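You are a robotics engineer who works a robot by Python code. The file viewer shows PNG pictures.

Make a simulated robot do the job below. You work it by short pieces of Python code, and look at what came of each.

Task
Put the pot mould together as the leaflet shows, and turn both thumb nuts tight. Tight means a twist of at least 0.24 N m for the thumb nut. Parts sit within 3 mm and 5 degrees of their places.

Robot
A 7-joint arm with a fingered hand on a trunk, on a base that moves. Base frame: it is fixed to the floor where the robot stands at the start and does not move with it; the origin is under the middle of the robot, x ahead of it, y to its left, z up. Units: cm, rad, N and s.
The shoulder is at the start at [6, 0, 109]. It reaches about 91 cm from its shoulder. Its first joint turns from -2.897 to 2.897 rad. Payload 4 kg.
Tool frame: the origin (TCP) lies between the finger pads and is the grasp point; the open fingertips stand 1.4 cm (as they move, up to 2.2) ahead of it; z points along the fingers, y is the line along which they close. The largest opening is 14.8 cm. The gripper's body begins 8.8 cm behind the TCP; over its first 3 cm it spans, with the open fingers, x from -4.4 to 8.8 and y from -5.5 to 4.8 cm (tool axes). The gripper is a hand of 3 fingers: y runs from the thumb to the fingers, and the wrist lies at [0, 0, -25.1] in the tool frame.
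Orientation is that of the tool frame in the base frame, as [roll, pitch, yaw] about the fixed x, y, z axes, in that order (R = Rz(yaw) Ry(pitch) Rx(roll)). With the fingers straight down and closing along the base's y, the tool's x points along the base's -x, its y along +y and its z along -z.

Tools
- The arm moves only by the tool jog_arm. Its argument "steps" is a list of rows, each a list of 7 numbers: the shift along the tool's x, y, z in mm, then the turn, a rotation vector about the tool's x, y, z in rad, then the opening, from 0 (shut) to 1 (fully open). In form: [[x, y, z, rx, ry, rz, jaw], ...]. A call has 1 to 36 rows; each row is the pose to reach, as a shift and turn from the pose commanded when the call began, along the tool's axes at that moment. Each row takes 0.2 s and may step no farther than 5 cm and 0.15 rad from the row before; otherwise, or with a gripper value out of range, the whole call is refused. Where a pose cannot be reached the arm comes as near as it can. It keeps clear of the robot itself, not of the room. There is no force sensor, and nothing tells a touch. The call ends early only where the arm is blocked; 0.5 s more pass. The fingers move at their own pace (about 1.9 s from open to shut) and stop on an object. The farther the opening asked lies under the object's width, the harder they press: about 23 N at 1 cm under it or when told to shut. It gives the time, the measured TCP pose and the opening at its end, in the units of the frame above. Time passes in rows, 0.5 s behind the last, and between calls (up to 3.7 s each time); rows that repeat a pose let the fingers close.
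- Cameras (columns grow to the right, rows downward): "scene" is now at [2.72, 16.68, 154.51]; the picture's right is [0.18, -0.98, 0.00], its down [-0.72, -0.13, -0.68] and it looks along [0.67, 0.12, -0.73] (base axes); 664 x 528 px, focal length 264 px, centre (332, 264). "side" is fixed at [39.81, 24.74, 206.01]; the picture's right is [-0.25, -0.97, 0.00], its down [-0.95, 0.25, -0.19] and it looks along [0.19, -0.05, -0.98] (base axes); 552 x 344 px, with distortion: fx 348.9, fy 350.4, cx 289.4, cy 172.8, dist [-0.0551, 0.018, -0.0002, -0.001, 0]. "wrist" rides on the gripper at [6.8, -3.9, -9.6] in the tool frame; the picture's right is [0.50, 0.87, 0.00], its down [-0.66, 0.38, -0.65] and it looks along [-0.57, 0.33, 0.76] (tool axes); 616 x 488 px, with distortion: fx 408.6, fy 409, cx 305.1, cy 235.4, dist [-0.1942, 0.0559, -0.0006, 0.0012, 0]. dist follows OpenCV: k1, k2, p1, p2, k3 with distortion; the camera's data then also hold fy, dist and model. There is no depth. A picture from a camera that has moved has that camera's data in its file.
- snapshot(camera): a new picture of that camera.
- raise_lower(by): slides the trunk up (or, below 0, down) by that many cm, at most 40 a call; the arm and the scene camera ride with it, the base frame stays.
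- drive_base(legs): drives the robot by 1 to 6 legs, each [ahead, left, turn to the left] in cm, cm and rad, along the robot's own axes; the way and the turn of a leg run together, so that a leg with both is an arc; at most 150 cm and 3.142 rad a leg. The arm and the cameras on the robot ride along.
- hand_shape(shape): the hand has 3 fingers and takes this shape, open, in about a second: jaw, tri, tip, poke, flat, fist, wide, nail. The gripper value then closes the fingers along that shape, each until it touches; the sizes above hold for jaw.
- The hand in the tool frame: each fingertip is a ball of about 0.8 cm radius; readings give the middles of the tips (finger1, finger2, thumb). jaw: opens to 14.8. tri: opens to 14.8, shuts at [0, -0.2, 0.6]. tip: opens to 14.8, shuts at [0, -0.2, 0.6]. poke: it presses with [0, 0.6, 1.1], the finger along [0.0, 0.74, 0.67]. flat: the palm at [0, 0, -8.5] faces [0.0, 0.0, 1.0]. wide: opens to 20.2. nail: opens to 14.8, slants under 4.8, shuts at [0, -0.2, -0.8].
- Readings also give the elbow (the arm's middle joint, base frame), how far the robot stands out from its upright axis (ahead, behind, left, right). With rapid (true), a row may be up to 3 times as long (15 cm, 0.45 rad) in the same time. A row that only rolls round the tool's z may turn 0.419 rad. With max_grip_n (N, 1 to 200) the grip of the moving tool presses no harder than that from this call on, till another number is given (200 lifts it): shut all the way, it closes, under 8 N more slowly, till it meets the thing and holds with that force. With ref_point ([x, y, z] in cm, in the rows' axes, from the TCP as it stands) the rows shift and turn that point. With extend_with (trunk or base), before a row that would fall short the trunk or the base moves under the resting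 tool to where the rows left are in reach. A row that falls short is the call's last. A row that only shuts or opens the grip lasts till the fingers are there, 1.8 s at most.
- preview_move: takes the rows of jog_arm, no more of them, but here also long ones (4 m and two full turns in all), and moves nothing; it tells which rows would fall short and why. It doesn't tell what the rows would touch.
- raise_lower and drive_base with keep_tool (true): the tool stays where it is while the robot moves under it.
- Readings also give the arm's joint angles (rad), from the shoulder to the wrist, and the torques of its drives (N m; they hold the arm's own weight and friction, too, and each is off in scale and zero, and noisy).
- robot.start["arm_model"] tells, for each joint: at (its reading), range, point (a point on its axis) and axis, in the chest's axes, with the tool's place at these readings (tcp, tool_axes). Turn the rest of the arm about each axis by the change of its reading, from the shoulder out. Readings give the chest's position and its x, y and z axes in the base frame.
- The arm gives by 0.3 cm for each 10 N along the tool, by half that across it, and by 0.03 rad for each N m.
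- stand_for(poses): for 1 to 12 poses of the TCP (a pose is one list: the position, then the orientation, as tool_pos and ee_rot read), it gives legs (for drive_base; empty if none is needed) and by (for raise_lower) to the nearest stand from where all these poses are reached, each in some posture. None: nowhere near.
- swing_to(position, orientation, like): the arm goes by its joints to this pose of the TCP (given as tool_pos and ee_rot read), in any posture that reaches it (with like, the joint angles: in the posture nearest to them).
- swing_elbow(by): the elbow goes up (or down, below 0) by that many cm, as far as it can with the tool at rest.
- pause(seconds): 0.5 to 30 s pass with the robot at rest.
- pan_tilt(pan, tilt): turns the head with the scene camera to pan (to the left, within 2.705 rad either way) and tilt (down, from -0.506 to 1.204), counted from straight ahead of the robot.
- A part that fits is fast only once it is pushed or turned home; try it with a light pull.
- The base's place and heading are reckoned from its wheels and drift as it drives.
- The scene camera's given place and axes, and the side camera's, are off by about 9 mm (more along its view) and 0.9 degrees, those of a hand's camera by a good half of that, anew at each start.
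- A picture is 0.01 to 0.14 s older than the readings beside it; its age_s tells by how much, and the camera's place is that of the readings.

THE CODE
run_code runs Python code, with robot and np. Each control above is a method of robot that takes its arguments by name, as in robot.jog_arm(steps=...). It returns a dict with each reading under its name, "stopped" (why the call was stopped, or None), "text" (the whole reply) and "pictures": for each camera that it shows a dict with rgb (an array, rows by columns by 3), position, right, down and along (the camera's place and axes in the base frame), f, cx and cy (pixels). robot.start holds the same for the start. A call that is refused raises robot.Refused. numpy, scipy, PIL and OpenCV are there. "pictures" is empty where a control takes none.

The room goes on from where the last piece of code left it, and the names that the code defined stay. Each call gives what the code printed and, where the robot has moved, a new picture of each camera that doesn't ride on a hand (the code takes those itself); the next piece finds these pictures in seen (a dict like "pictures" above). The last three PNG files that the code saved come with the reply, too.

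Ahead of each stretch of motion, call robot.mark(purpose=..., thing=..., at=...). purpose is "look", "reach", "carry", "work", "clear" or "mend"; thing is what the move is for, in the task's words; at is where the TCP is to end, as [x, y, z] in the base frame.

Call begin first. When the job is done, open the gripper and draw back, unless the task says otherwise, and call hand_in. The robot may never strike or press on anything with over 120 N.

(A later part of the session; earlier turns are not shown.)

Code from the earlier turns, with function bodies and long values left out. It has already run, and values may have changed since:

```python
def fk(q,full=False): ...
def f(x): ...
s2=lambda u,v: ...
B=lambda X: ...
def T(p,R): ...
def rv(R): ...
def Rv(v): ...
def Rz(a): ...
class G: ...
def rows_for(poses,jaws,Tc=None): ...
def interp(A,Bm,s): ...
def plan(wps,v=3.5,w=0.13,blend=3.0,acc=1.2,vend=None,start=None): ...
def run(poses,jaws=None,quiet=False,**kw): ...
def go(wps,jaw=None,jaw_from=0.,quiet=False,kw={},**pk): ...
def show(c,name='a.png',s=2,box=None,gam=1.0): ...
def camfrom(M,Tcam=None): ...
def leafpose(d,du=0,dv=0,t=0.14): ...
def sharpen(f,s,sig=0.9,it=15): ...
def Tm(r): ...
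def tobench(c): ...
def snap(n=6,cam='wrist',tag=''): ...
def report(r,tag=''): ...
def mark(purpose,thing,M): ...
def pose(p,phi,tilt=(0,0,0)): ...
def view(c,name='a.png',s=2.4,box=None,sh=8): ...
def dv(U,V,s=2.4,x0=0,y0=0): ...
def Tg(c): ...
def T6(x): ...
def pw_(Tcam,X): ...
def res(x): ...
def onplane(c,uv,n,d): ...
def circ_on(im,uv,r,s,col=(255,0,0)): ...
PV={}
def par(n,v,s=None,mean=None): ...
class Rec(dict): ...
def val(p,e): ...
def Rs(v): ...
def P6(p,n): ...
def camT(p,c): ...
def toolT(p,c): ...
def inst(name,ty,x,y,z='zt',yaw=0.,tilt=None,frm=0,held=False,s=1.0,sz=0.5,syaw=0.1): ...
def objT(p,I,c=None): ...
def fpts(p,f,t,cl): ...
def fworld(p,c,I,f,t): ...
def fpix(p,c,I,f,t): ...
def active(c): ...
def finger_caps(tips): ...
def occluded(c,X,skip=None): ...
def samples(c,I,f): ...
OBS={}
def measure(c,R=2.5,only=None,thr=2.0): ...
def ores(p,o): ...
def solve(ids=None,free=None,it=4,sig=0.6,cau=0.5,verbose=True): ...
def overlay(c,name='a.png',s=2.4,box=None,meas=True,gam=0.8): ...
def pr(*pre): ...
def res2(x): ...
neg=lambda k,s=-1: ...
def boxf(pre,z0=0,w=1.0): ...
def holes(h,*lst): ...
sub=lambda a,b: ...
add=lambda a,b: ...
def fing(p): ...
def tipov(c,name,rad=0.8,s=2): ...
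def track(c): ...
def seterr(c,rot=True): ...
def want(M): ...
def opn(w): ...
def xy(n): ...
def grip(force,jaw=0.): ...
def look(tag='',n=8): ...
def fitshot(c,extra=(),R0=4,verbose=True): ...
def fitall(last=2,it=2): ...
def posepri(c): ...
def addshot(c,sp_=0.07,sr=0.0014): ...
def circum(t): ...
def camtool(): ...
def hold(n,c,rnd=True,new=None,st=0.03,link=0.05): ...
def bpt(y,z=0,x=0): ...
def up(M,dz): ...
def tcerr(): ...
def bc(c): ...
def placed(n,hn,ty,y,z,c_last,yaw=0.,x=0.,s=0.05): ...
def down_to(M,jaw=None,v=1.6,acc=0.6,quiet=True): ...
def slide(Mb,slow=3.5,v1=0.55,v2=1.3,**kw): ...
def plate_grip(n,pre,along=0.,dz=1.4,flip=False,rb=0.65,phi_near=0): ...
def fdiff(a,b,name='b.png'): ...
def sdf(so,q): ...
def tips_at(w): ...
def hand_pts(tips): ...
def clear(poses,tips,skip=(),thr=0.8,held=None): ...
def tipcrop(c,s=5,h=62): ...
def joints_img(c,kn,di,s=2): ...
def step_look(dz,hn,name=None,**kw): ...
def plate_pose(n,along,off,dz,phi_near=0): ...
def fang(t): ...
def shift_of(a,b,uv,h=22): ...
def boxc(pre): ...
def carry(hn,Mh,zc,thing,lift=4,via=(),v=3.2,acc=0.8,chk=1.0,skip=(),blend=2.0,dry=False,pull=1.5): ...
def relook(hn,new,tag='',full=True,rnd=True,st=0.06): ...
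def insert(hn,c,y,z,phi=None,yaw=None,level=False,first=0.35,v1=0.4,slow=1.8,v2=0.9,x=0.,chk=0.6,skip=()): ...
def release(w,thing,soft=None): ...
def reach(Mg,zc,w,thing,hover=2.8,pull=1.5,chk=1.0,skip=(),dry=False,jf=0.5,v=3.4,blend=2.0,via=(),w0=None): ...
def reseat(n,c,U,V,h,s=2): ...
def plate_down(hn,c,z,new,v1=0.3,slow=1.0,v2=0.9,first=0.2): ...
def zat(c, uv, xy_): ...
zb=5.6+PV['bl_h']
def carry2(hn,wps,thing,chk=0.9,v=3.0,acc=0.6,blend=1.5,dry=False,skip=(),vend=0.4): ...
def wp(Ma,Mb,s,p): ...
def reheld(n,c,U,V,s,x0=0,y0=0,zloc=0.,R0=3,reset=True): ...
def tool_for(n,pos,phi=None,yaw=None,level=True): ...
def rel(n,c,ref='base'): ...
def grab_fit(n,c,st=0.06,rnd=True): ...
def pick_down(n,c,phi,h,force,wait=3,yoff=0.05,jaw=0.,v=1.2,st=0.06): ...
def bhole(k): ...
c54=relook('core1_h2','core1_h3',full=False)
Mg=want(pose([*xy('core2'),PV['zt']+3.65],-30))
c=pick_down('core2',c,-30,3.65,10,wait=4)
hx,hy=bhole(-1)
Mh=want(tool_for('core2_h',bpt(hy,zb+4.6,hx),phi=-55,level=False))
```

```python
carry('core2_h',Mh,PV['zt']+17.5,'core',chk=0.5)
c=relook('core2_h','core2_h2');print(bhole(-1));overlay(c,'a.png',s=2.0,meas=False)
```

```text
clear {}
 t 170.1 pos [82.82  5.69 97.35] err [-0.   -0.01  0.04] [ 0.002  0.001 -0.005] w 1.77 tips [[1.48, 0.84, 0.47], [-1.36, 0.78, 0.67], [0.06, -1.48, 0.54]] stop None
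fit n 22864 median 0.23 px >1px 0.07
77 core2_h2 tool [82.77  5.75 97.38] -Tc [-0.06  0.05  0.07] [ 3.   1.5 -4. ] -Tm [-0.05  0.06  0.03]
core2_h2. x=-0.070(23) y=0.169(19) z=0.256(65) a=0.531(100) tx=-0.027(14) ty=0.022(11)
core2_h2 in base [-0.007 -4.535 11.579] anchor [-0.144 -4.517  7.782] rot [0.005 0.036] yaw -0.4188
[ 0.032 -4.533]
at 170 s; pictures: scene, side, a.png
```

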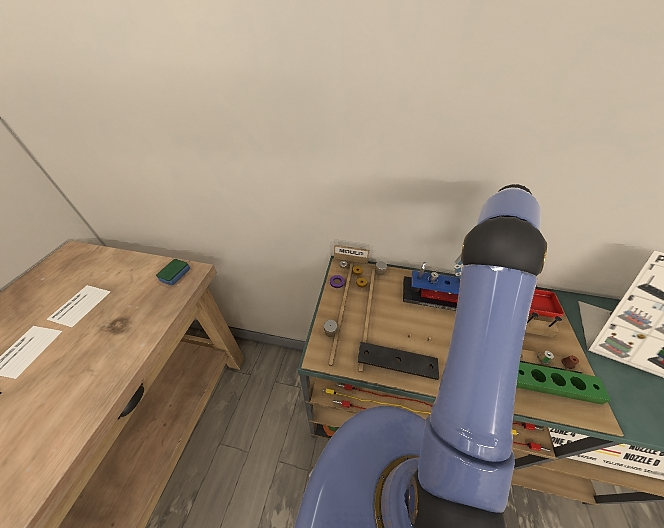

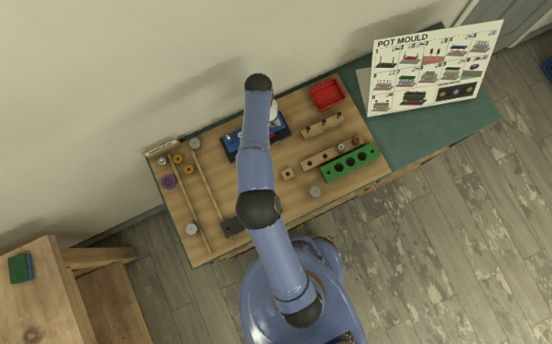

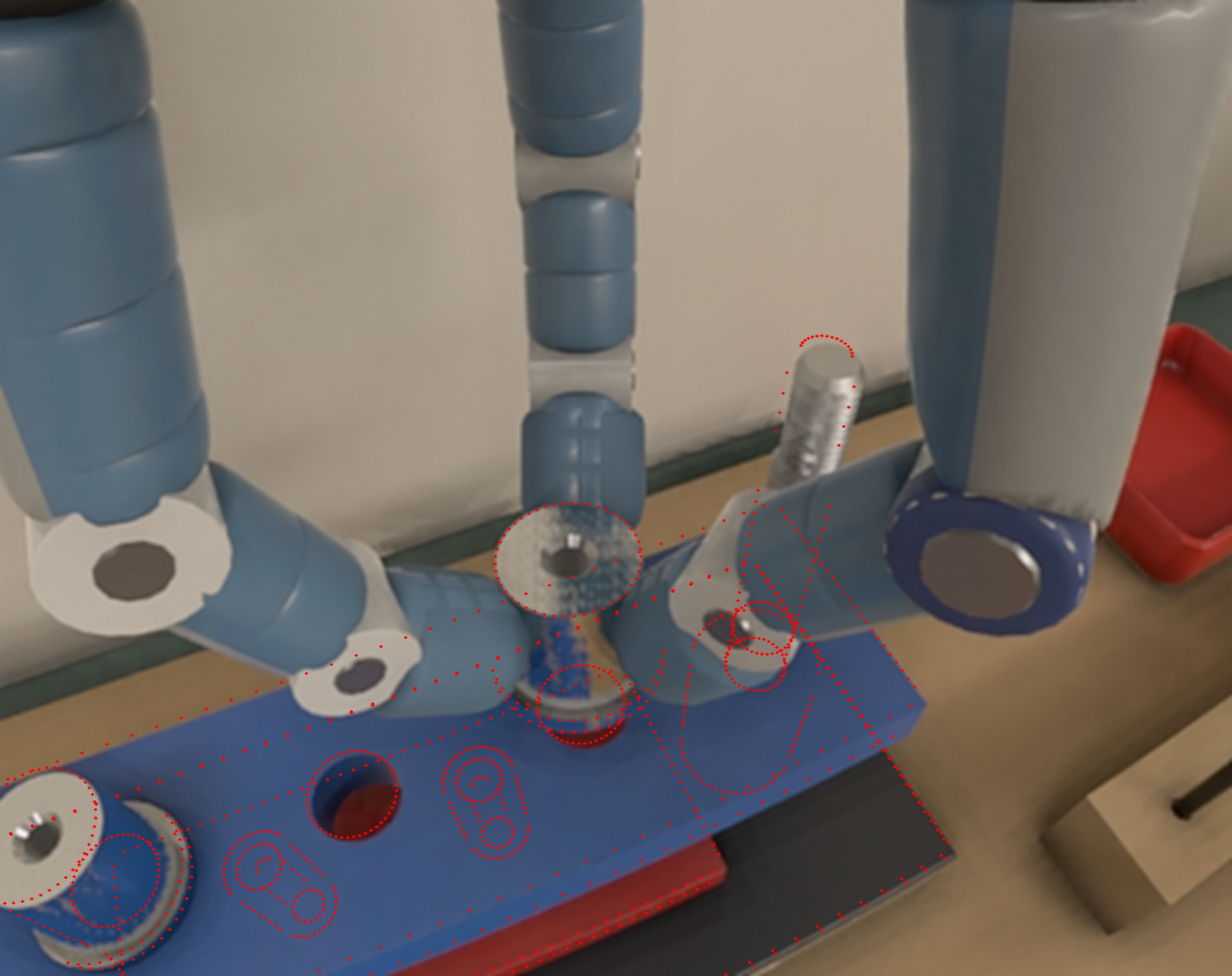

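```python
overlay(c,'a.png',s=4.0,box=(130,230,450,440),meas=True);view(c,'b.png',4.0,box=(130,230,450,440))
overlay(G.shots[76],'c.png',s=5.0,box=(200,230,380,390),meas=True)
```

```text
at 170 s; pictures: a.png, b.png, c.png
```

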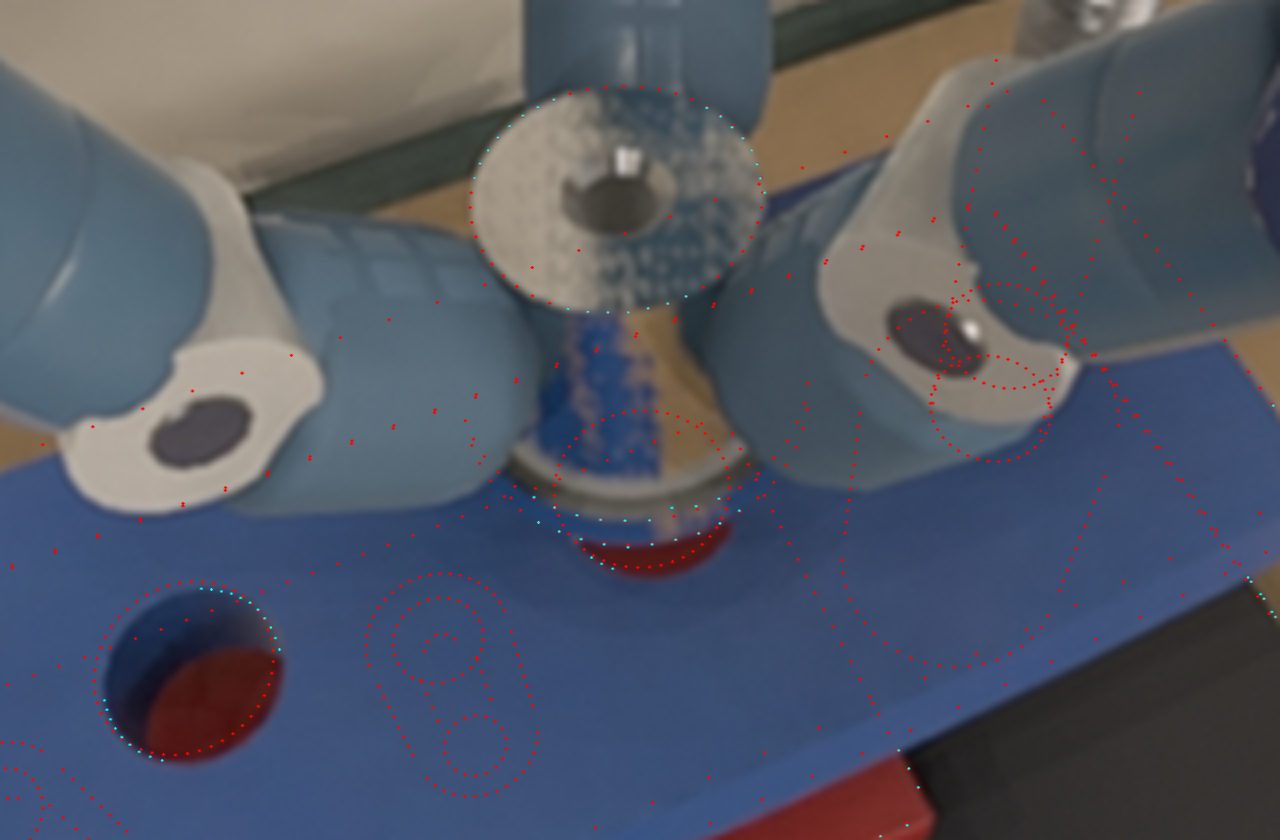

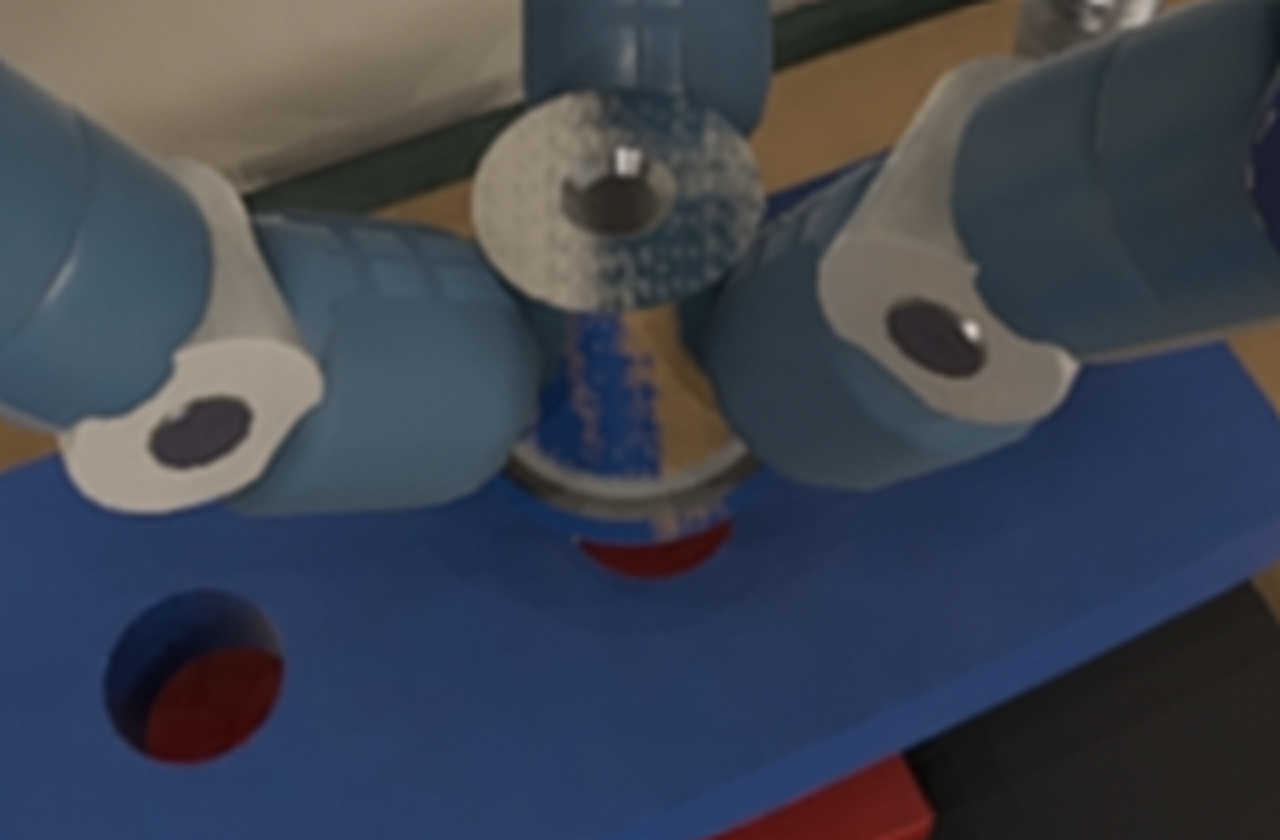

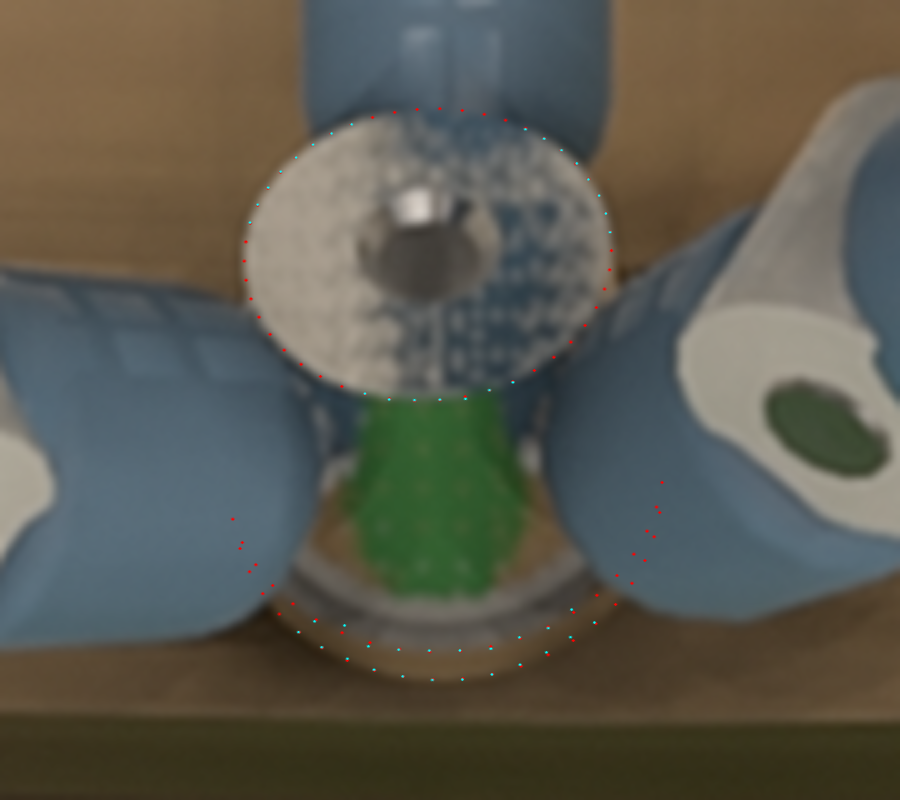

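```python
def refit(c,extra=(),Rs=((6,3),(6,3),(4,2),(3,1),(2,0.5)),reset=True):
    if reset:
        for j in range(6): PV['s%d_%d'%(c['id'],j)]=0
        OBS[c['id']]=[];solve([c['id']],free=lambda k:k.startswith('s%d_'%c['id']),it=1,verbose=False)
    pre=('s%d_'%c['id'],)+tuple(e+'.' for e in extra)
    for R_,cau in Rs:
        measure(c,R_);solve([c['id']],free=lambda k:k.startswith(pre),it=2,cau=cau,verbose=False)
refit(c,['core2_h2']);track(c);rel('core2_h2',c)
overlay(c,'a.png',s=2.0,meas=True)
print(len(OBS[c['id']]), OBS[c['id']][0])
```

```text
77 core2_h2 tool [82.86  5.81 97.46] -Tc [0.04 0.11 0.16] [ 2.4  0.6 -2.2] -Tm [0.04 0.12 0.11]
core2_h2 in base [ 0.085 -4.475 11.661] anchor [-0.047 -4.458  7.863] rot [0.004 0.035] yaw -0.4156
21 {'c': {'position': array([ 75.669,   9.046, 107.06 ]), 'right': array([0.426, 0.905, 0.002]), 'down': array([ 0.686, -0.325,  0.651]), 'along': array([ 0.59 , -0.276, -0.759]), 'f': 408.6, 'cx': 305.1, 'cy': 235.4, 'fy': 409.0, 'dist': array([-0.194,  0.056, -0.001,  0.001,  0.   ]), 'model': 'radial', 'age_s': 0.118, 'rgb': array([[[129,  99,  66],
        [128,  99,  66],
        [128,  99,  66],
        ...,
        [ 44,  64, 105],
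        [ 44,  64, 105],
        [ 44,  65, 106]],

       [[128,  98,  66],
        [128,  98,  66],
        [129,  99,  66],
        ...,
        [ 43,  63, 105],
        [ 44,  64, 106],
        [ 44,  65, 106]],

       [[127,  97,  65],
        [127,  98,  65],
        [128,  98,  66],
        ...,
        [ 43,  64, 104],
        [ 43,  64, 105],
        [ 44,  64, 105]],

       ...,

       [[132, 125, 113],
        [132, 125, 113],
        [132, 125, 114],
        ...,
        [ 21,  18,  15],
        [ 22,  19,  16],
        [ 23,  20,  16]],

       [[132, 125, 114],
        [133, 126, 115],
        [134, 127, 116],
        ...,
        [ 23,  20,  17],
        [ 23,  20,  17],
        [ 23,  20,  17]],

       [[133, 126, 115],
        [134, 127, 116],
        [135, 128, 117],
        ...,
        [ 24,  21,  18],
        [ 24,  21,  18],
        [ 25,  22,  19]]], shape=(488, 616, 3), dtype=uint8), 'f32': array([[[128.625,  99.   ,  66.5  ],
        [128.375,  99.125,  66.125],
        [128.25 ,  98.875,  66.375],
        ...,
        [ 43.75 ,  64.   , 105.375],
        [ 43.5  ,  64.25 , 105.25 ],
        [ 43.875,  64.75 , 105.5  ]],

       [[127.75 ,  98.125,  65.625],
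        [128.375,  98.25 ,  66.   ],
        [128.625,  98.625,  66.25 ],
        ...,
        [ 43.125,  63.375, 104.625],
        [ 43.875,  64.375, 105.5  ],
        [ 44.125,  64.625, 105.5  ]],

       [[127.125,  97.375,  65.125],
        [127.25 ,  97.5  ,  65.25 ],
        [128.   ,  98.25 ,  66.125],
        ...,
        [ 43.25 ,  63.625, 104.5  ],
        [ 43.375,  64.   , 104.625],
        [ 43.875,  64.125, 105.125]],

       ...,

       [[131.75 , 124.625, 113.   ],
        [132.   , 125.   , 113.375],
        [132.125, 125.   , 113.5  ],
        ...,
        [ 21.   ,  18.5  ,  15.375],
        [ 22.375,  19.375,  16.25 ],
        [ 22.625,  19.625,  16.375]],

       [[132.25 , 125.125, 114.   ],
        [133.25 , 126.25 , 115.125],
        [133.75 , 127.125, 115.5  ],
        ...,
        [ 22.625,  20.   ,  16.75 ],
        [ 22.75 ,  19.875,  17.125],
        [ 23.375,  20.5  ,  17.25 ]],

       [[132.875, 125.75 , 114.625],
        [133.75 , 126.875, 115.625],
        [135.   , 128.25 , 117.125],
        ...,
        [ 23.625,  20.625,  17.5  ],
        [ 23.875,  20.875,  17.875],
        [ 24.625,  21.5  ,  18.75 ]]], shape=(488, 616, 3), dtype=float32), 'Tc': array([[-0.574,  0.819,  0.   , 82.829],
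       [ 0.819,  0.574,  0.   ,  5.698],
       [ 0.   ,  0.   , -1.   , 97.306],
       [ 0.   ,  0.   ,  0.   ,  1.   ]]), 'Tm': array([[-0.57 ,  0.822, -0.001, 82.825],
       [ 0.822,  0.57 ,  0.002,  5.692],
       [ 0.002,  0.001, -1.   , 97.35 ],
       [ 0.   ,  0.   ,  0.   ,  1.   ]]), 'r': {'stopped': None, 'text': "time_s: 170.1\ntool_pos: [79.91, 22.51, 97.35]\nee_rot: [3.141, -0.002, 2.383]\ngrip_width: 1.77\nshape: jaw\nfingertips: [[1.48, 0.84, 0.47], [-1.36, 0.78, 0.67], [0.06, -1.48, 0.54]]\njoint angles: [0.017, 0.766, -0.438, 1.241, 0.323, 1.204, -1.07]\njoint torques: [-0.34, -13.68, -1.9, -8.56, -0.08, -0.16, -0.09]\nelbow: [49.39, 29.32, 131.06]\njoints allow a turn about the tool's z of: [4.363, -2.443]\ntrunk travel left (down, up): [-52.5, 6.5]\nrobot x, y, heading: [17.6, 24.75, 0.207]\nstands out: [66.0, 31.4, 33.8, 29.0]\nchest position: [17.9, 24.87, 108.96]\nchest axes: [[0.9788, 0.205, -0.0002], [-0.205, 0.9788, 0.0], [0.0002, 0.0, 1.0]]\nhead pan, tilt: [0.178, 0.817]", 'time_s': 170.1, 'tool_pos': [79.91, 22.51, 97.35], 'ee_rot': [3.141, -0.002, 2.383], 'grip_width': 1.77, 'shape': 'jaw', 'fingertips': [[1.48, 0.84, 0.47], [-1.36, 0.78, 0.67], [0.06, -1.48, 0.54]], 'joint angles': [0.017, 0.766, -0.438, 1.241, 0.323, 1.204, -1.07], 'joint torques': [-0.34, -13.68, -1.9, -8.56, -0.08, -0.16, -0.09], 'elbow': [49.39, 29.32, 131.06], "joints allow a turn about the tool's z of": [4.363, -2.443], 'trunk travel left (down, up)': [-52.5, 6.5], 'robot x, y, heading': [17.6, 24.75, 0.207], 'stands out': [66.0, 31.4, 33.8, 29.0], 'chest position': [17.9, 24.87, 108.96], 'chest axes': [[0.9788, 0.205, -0.0002], [-0.205, 0.9788, 0.0], [0.0002, 0.0, 1.0]], 'head pan, tilt': [0.178, 0.817]}, 'tag': 'core2_h2', 'cam': 'wrist', 'id': 77, 'Tg': array([[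  0.426,   0.686,   0.59 ,  75.669],
       [  0.905,  -0.325,  -0.276,   9.046],
       [  0.002,   0.651,  -0.759, 107.06 ],
       [  0.   ,   0.   ,   0.   ,   1.   ]]), 'sm': array([[[128.424,  98.839,  66.267],
        [128.376,  98.912,  66.148],
        [128.35 ,  98.839,  66.329],
        ...,
        [ 43.597,  63.904, 105.201],
        [ 43.621,  64.28 , 105.314],
        [ 43.854,  64.628, 105.458]],

       [[127.879,  98.165,  65.722],
        [128.232,  98.287,  65.938],
        [128.473,  98.552,  66.204],
        ...,
        [ 43.283,  63.609, 104.792],
        [ 43.751,  64.259, 105.315],
        [ 44.009,  64.528, 105.442]],

       [[127.219,  97.46 ,  65.243],
        [127.378,  97.596,  65.406],
        [127.948,  98.158,  66.037],
        ...,
        [ 43.248,  63.695, 104.512],
        [ 43.439,  64.006, 104.7  ],
        [ 43.735,  64.096, 104.987]],

       ...,

       [[131.748, 124.711, 113.075],
        [131.971, 124.991, 113.373],
        [132.153, 125.176, 113.64 ],
        ...,
        [ 21.191,  18.596,  15.49 ],
        [ 22.132,  19.207,  16.134],
        [ 22.414,  19.451,  16.266]],

       [[132.457, 125.361, 114.18 ],
        [133.131, 126.161, 114.931],
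        [133.699, 127.012, 115.516],
        ...,
        [ 22.527,  19.837,  16.672],
        [ 22.864,  19.987,  17.087],
        [ 23.3  ,  20.388,  17.272]],

       [[132.934, 125.857, 114.711],
        [133.663, 126.757, 115.543],
        [134.649, 127.964, 116.739],
        ...,
        [ 23.379,  20.45 ,  17.344],
        [ 23.688,  20.709,  17.75 ],
        [ 24.203,  21.153,  18.277]]], shape=(488, 616, 3), dtype=float32)}, 'I': {'name': 'base', 'ty': 'base', 'frm': 0, 'to': 1000000000, 'held': False, 'z': 'zt', 'tilt': False}, 'f': ('l', (<function boxc.<locals>.<lambda>.<locals>.<lambda> at 0x7fc48cf48220>, <function boxc.<locals>.<lambda>.<locals>.<lambda> at 0x7fc48cf4b7e0>, 'B_h'), (<function boxc.<locals>.<lambda>.<locals>.<lambda> at 0x7fc48cf482c0>, <function boxc.<locals>.<lambda>.<locals>.<lambda> at 0x7fc48cf48a40>, 'B_h'), None, 0.6), 'fi': 0, 't': array([0.031, 0.058, 0.086, 0.114, 0.141, 0.169, 0.196, 0.224, 0.252, 0.279, 0.307]), 'n': array([[-0.83 ,  0.558],
       [-0.83 ,  0.558],
       [-0.83 ,  0.558],
       [-0.829,  0.559],
       [-0.829,  0.559],
       [-0.829,  0.56 ],
       [-0.828,  0.56 ],
       [-0.828,  0.561],
       [-0.828,  0.561],
       [-0.827,  0.562],
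       [-0.827,  0.562]]), 'u': array([[141.104,  66.239],
       [144.408,  70.808],
       [147.515,  75.453],
       [150.578,  80.073],
       [153.847,  84.498],
       [156.785,  89.091],
       [159.896,  93.511],
       [162.923,  97.931],
       [165.914, 102.318],
       [168.852, 106.685],
       [171.982, 110.863]]), 'w': array([0.6  , 0.6  , 0.598, 0.6  , 0.6  , 0.573, 0.6  , 0.6  , 0.6  , 0.6  , 0.6  ])}
at 170 s; pictures: a.png
```

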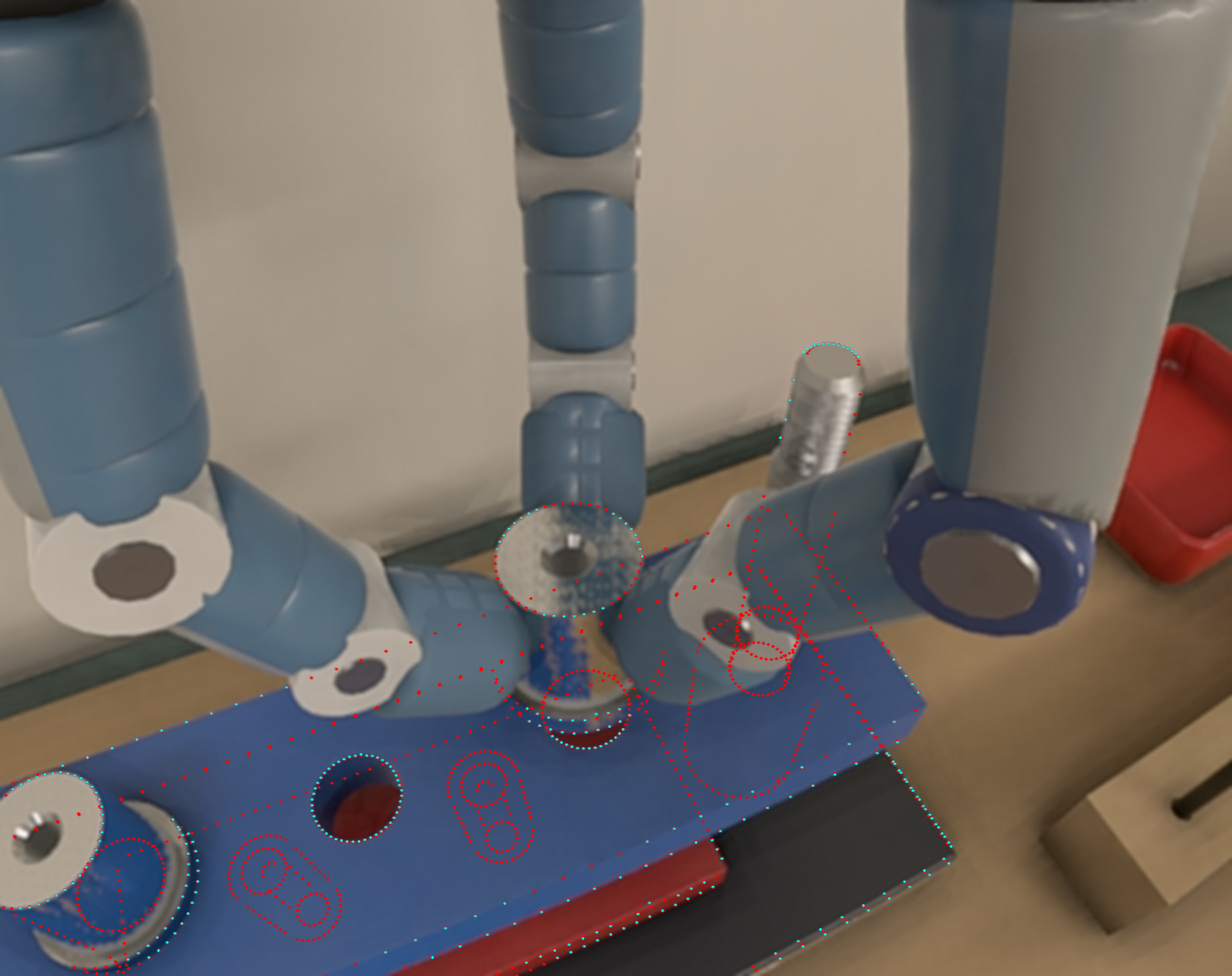

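```python
def fitshot(c,extra=(),R0=6,verbose=True):
    pre=('s%d_'%c['id'],)+tuple(e+'.' for e in extra)
    for R_,cau in[(R0,3),(R0,2),(4,2),(3,1),(2,0.5)]:
        measure(c,R_);solve([c['id']],free=lambda k:k.startswith(pre),it=2,cau=cau,verbose=False)
fitall(1,2);track(c);rel('core2_h2',c)
hx,hy=bhole(-1)
insert('core2_h2',c,hy,zb+2.62,-55,x=hx,v1=0.3,slow=3,first=0.25,chk=0.4)
c=relook('core2_h2','core2_h3',full=False);print(G.last['joint torques']);overlay(c,'a.png',s=2.0,meas=False)
```

```text
fit n 22978 median 0.22 px >1px 0.07
77 core2_h2 tool [82.87  5.8  97.45] -Tc [0.04 0.1  0.15] [ 2.5  0.7 -2.4] -Tm [0.04 0.11 0.1 ]
core2_h2 in base [ 0.095 -4.484 11.643] anchor [-0.04  -4.468  7.845] rot [0.004 0.036] yaw -0.4163
clear {}
 t 172.1 pos [82.88  5.7  95.25] err [-0.02  0.06  0.  ] [-0.001 -0.001  0.001] w 1.77 tips [[1.48, 0.84, 0.47], [-1.36, 0.78, 0.67], [0.06, -1.48, 0.54]] stop None
78 core2_h3 tool [82.9   5.71 95.33] -Tc [0.   0.07 0.08] [-2.7 -0.5  4.9] -Tm [0.02 0.01 0.08]
core2_h3. x=-0.095(20) y=0.145(16) z=0.273(31) a=0.532(100) tx=-0.003(15) ty=0.005(11)
core2_h3 in base [ 0.089 -4.56   9.548] anchor [ 0.074 -4.571  5.748] rot [-0.003  0.004] yaw -0.4067
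[-0.04, -12.26, -1.58, -8.33, -0.04, -0.12, -0.06]
at 172 s; pictures: scene, side, a.png
```

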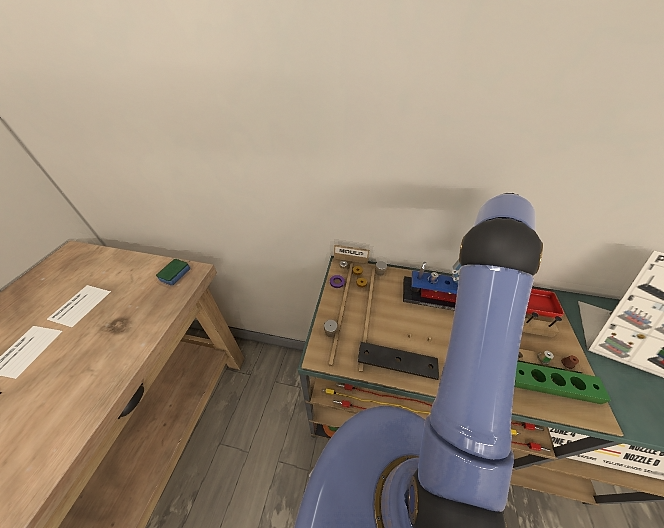

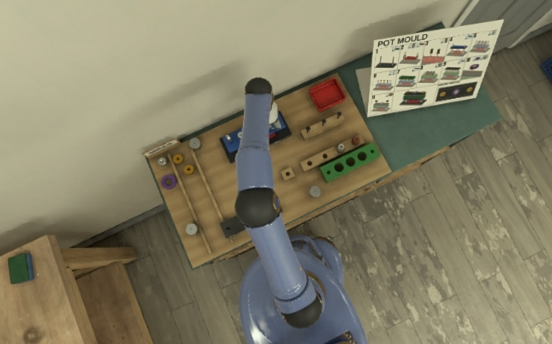

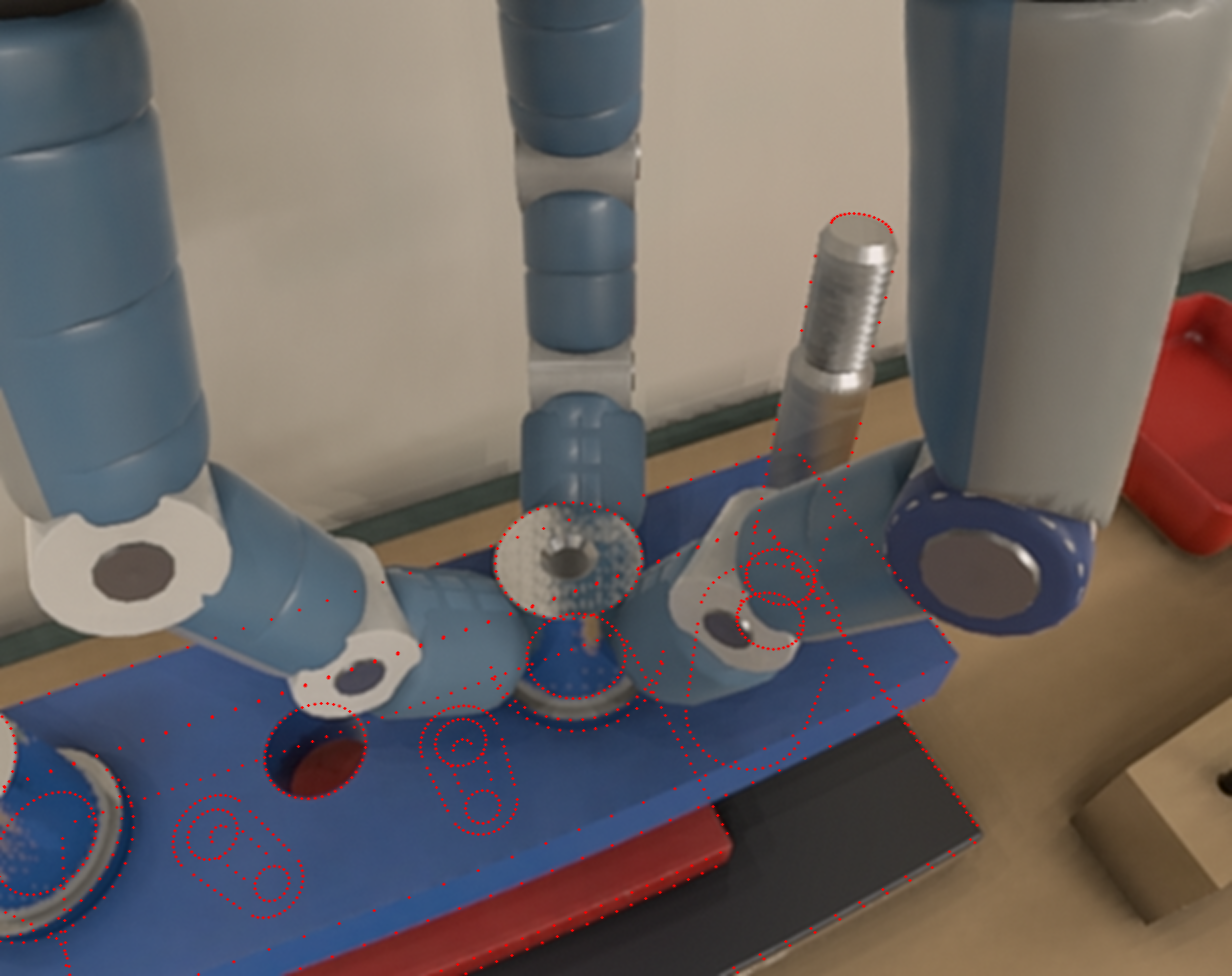

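```python
release(3.6,'core')
placed('coreR','core2_h3','core',hy,9.59,c,x=hx+0.03)
tcerr()
Mg=want(pose([*xy('core3'),PV['zt']+3.65],-30))
reach(Mg,PV['zt']+16.5,3.6,'core',hover=3.5,jf=0,chk=0.5,dry=True)
```

```text
clear {'f1tip-coreR': '0.39@0%'}
clear {'f1tip-coreR': '0.39@0%'}
at 173 s; pictures: scene, side
```

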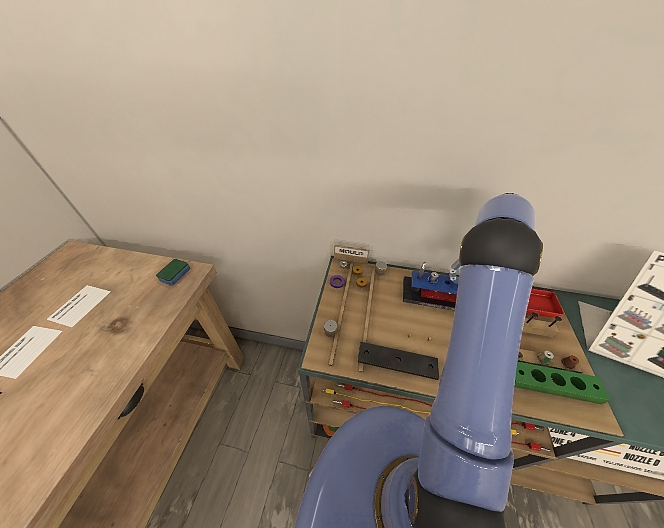

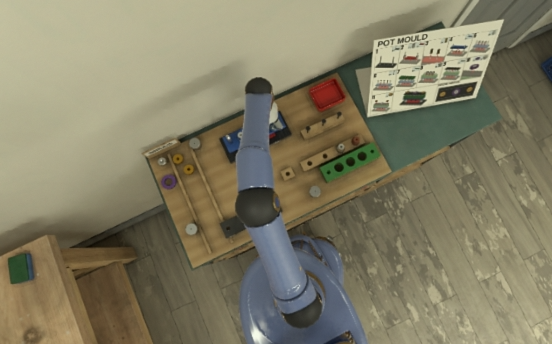

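```python
reach(Mg,PV['zt']+16.5,3.6,'core',hover=3.5,jf=0,chk=0.3)
c=look('core3 hover');fitshot(c,['core3']);fitall(1,2);pr('core3.');pr('pin');track(c);overlay(c,'a.png',s=2.0,meas=False)
```

```text
clear {}
clear {}
 t 177.0 pos [ 65.46 -14.33  93.24] err [-0.05  0.04  0.09] [-0.001 -0.001  0.001] w 3.67 tips [[2.18, 1.27, 0.56], [-2.28, 1.26, 0.54], [-0.01, -2.52, 0.52]] stop None
fit n 23607 median 0.23 px >1px 0.07
core3. x=65.556(19) y=-14.313(17) a=-0.006(79)
pin 1.x=75.615(35) 1.y=-6.470(15) 1.a=0.000(100) 2.x=75.517(39) 2.y=-12.452(19) 2.a=0.000(100) 3.x=75.397(51) 3.y=-18.446(29) 3.a=0.000(100)
79 core3 hover tool [ 65.53 -14.39  93.2 ] -Tc [ 0.02 -0.01  0.04] [-1.5 -0.7  1.6] -Tm [ 0.06 -0.05 -0.04]
at 177 s; pictures: scene, side, a.png
```

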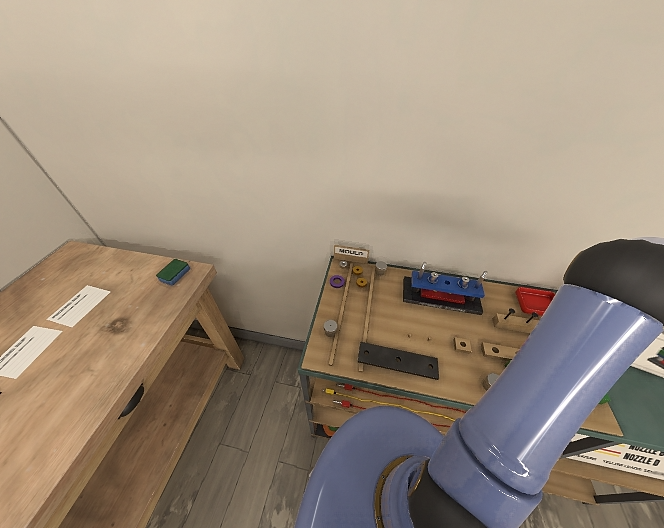

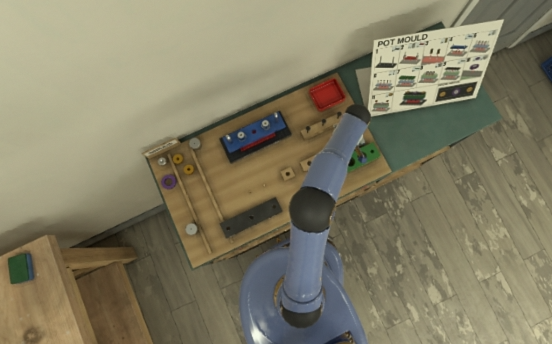

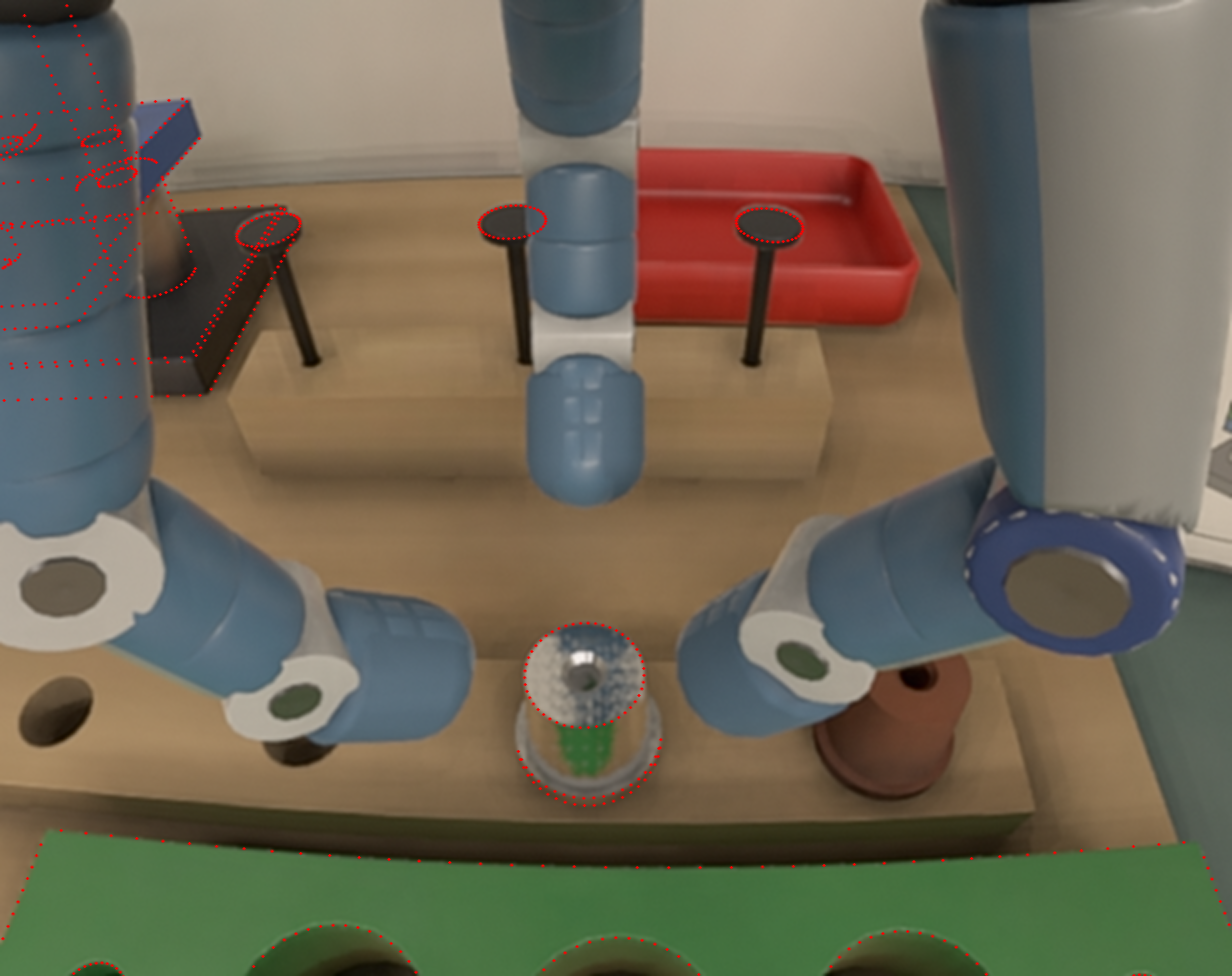

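```python
c=pick_down('core3',c,-30,3.65,10,wait=4);track(c);overlay(c,'a.png',s=2.0,meas=False)
hx,hy=bhole(0);tcerr()
Mh=want(tool_for('core3_h',bpt(hy,zb+4.6,hx),phi=-30,level=False))
carry('core3_h',Mh,PV['zt']+18.5,'core',dry=True);
```

```text
t 180.1 pos [ 65.71 -14.44  89.78] err [ 0.19 -0.1   0.12] [-0.001 -0.001  0.001] w 1.98 tips [[1.43, 0.73, 0.46], [-1.44, 0.76, 0.65], [-0.03, -1.77, 0.57]] stop None
core3_h. x=-0.099(18) y=-0.045(12) z=0.367(25) a=0.517(100) tx=0.011(11) ty=0.010(8)
80 core3 grip tool [ 65.61 -14.37  89.66] -Tc [ 0.09 -0.03 -0.01] [-1.3 -1.   1.5] -Tm [-0.1   0.07 -0.12]
clear {'HELD-blueP': '0.54@99%', 'HELD-corerack': '0.93@0%'}
at 180 s; pictures: scene, side, a.png
```

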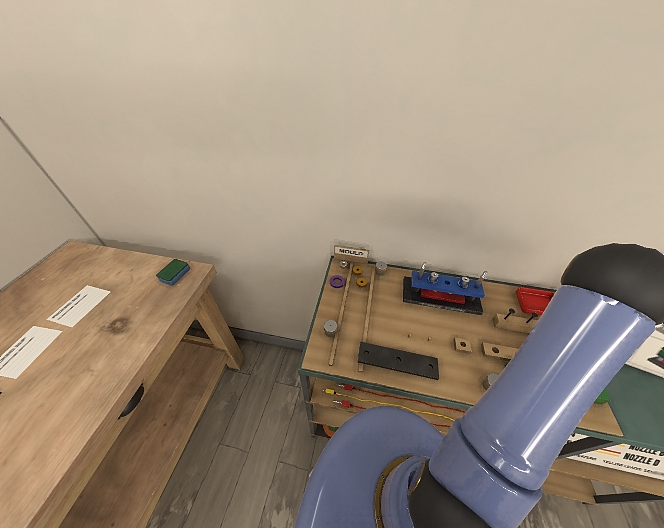

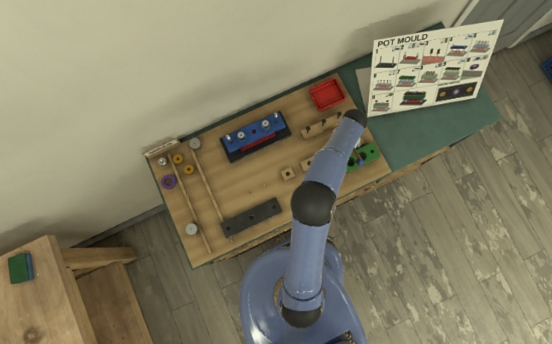

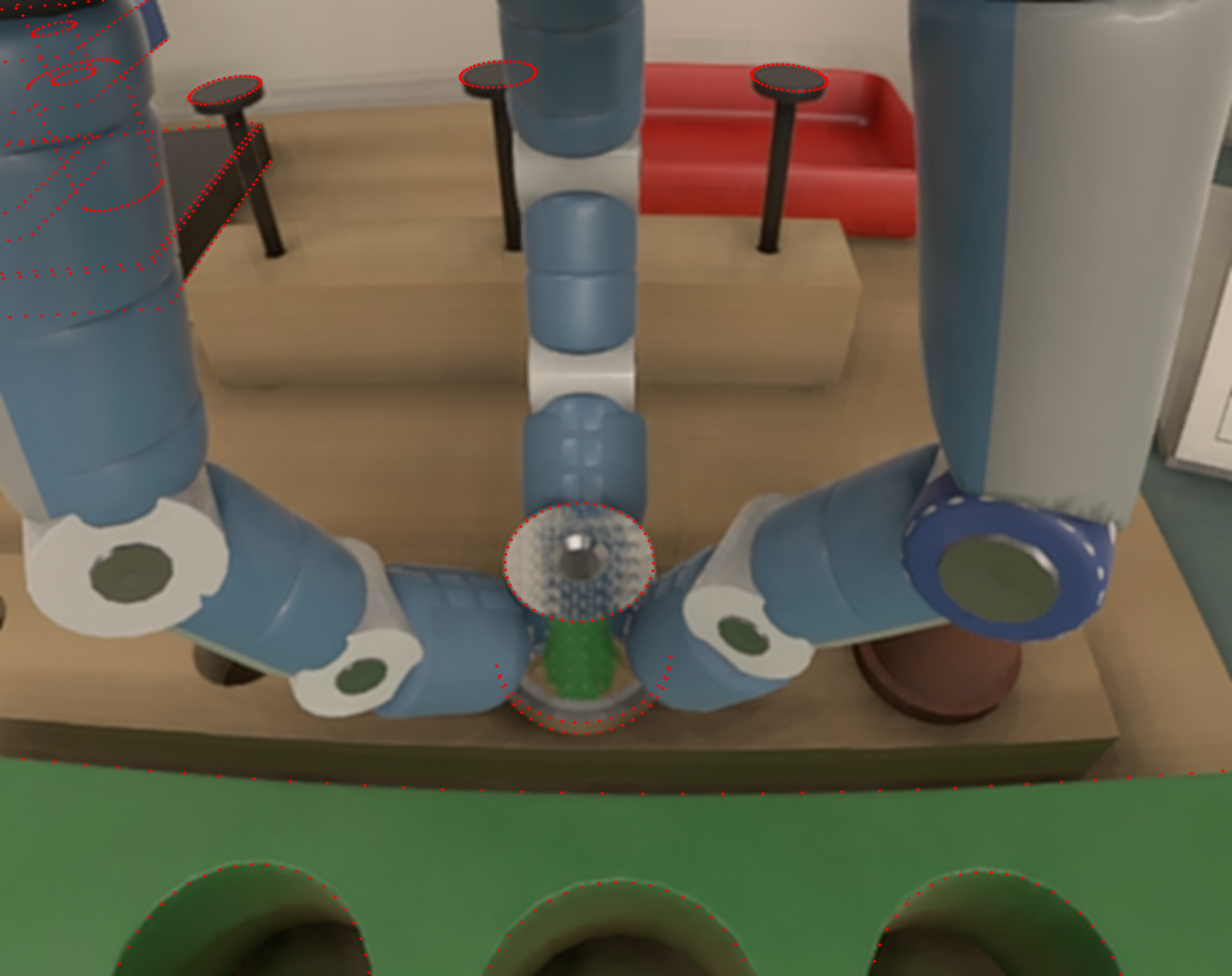

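```python
carry('core3_h',Mh,PV['zt']+18.5,'core',chk=0.5)
c=relook('core3_h','core3_h2');print(bhole(0));overlay(c,'a.png',s=2.0,meas=False)
```

```text
clear {}
 t 184.7 pos [83.15 10.46 97.2 ] err [ 0.11  0.18 -0.  ] [-0.001 -0.001  0.001] w 2.0 tips [[1.35, 0.8, 0.5], [-1.32, 0.81, 0.49], [-0.05, -1.59, 0.49]] stop None
fit n 24328 median 0.23 px >1px 0.07
81 core3_h2 tool [83.12 10.39 97.19] -Tc [ 0.08  0.12 -0.02] [-0.7 -1.3  1.4] -Tm [-0.03 -0.07 -0.01]
core3_h2. x=-0.083(29) y=0.013(22) z=0.320(70) a=0.466(88) tx=-0.013(12) ty=0.001(9)
core3_h2 in base [ 0.109  0.01  11.452] anchor [ 0.085 -0.035  7.652] rot [-0.012  0.006] yaw -0.0419
[ 0.023 -0.038]
at 185 s; pictures: scene, side, a.png
```

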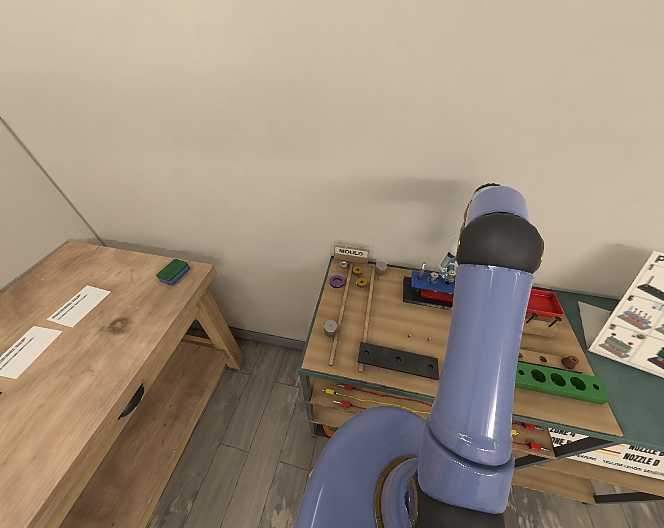

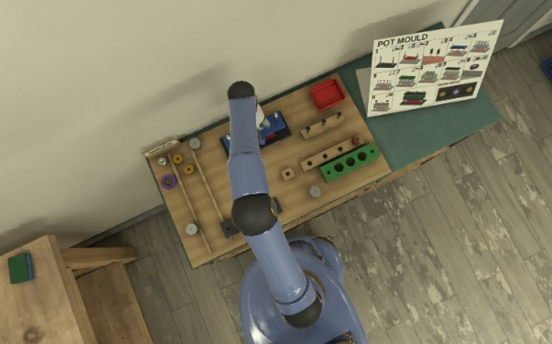

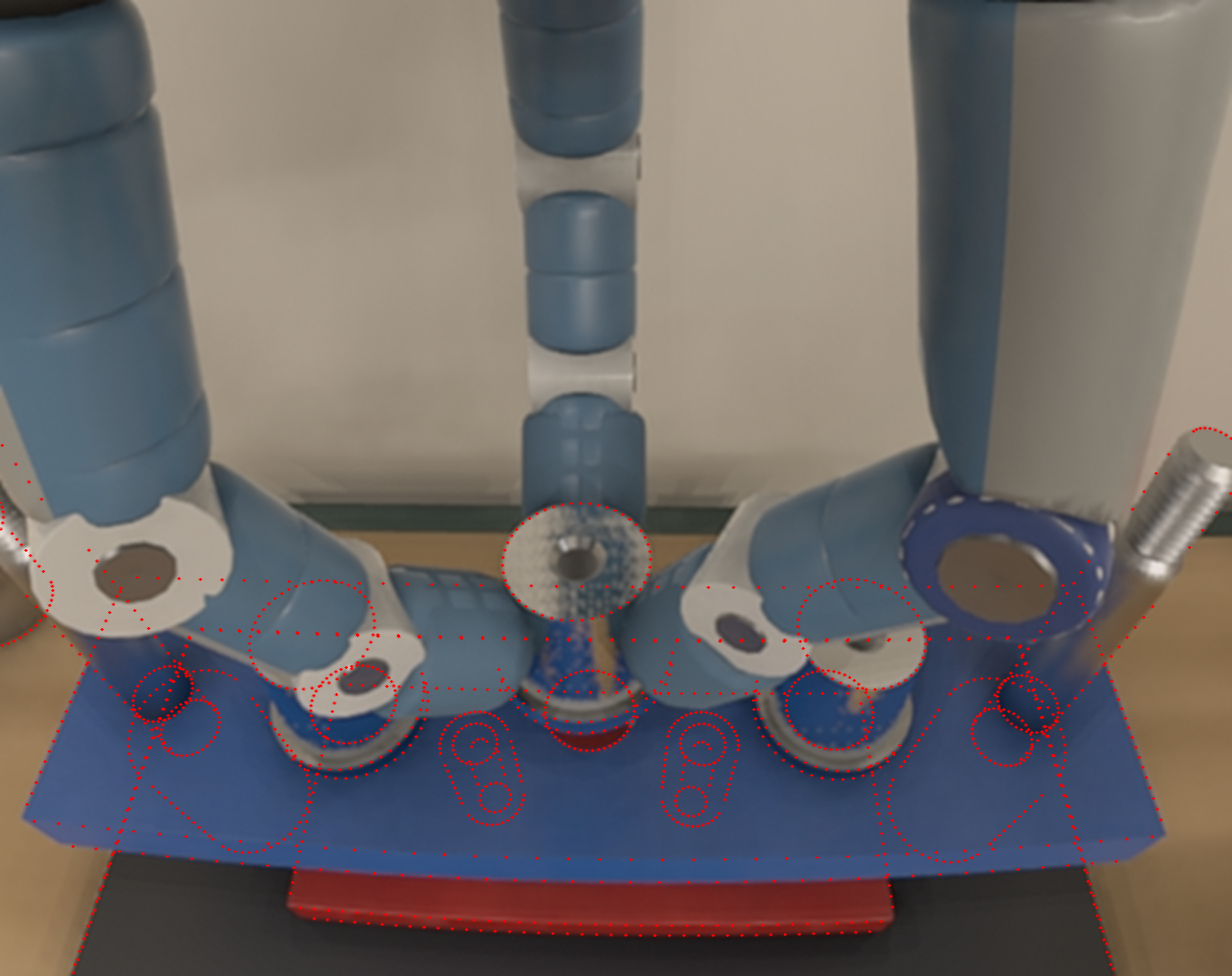

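```python
hx,hy=bhole(0);seterr(c)
Mb=tool_for('core3_h2',bpt(hy,zb+2.6,hx),phi=-30,level=False)
clear([up(Mb,1),Mb],G.last['fingertips'],thr=1.0)
for w in (2.8,3.2,3.6): clear([up(Mb,3),Mb],tips_at(w),thr=1.0)
```

```text
clear {'f1tip-blueP': '0.98@67%', 'f1-coreL': '0.64@67%', 'f2tip-blueP': '0.99@67%', 'thtip-blueP': '0.99@67%', 'th-coreR': '0.55@67%'}
clear {'f1tip-blueP': '0.88@86%', 'f1tip-coreL': '0.85@71%', 'f1-coreL': '0.37@86%', 'f2tip-blueP': '0.88@86%', 'thtip-blueP': '0.88@86%', 'thtip-coreR': '0.82@71%', 'th-coreR': '0.32@86%'}
clear {'f1tip-blueP': '0.88@86%', 'f1tip-coreL': '0.73@71%', 'f1-coreL': '0.30@86%', 'f2tip-blueP': '0.88@86%', 'thtip-blueP': '0.88@86%', 'thtip-coreR': '0.70@71%', 'th-coreR': '0.24@86%'}
clear {'f1tip-blueP': '0.88@86%', 'f1tip-coreL': '0.62@71%', 'f1tip-coreL1': '0.99@86%', 'f1-coreL': '0.24@86%', 'f2tip-blueP': '0.88@86%', 'thtip-blueP': '0.88@86%', 'thtip-coreR': '0.59@71%', 'thtip-coreR1': '0.93@86%', 'th-coreR': '0.18@86%'}
at 185 s; pictures: none, as the robot has not moved
```

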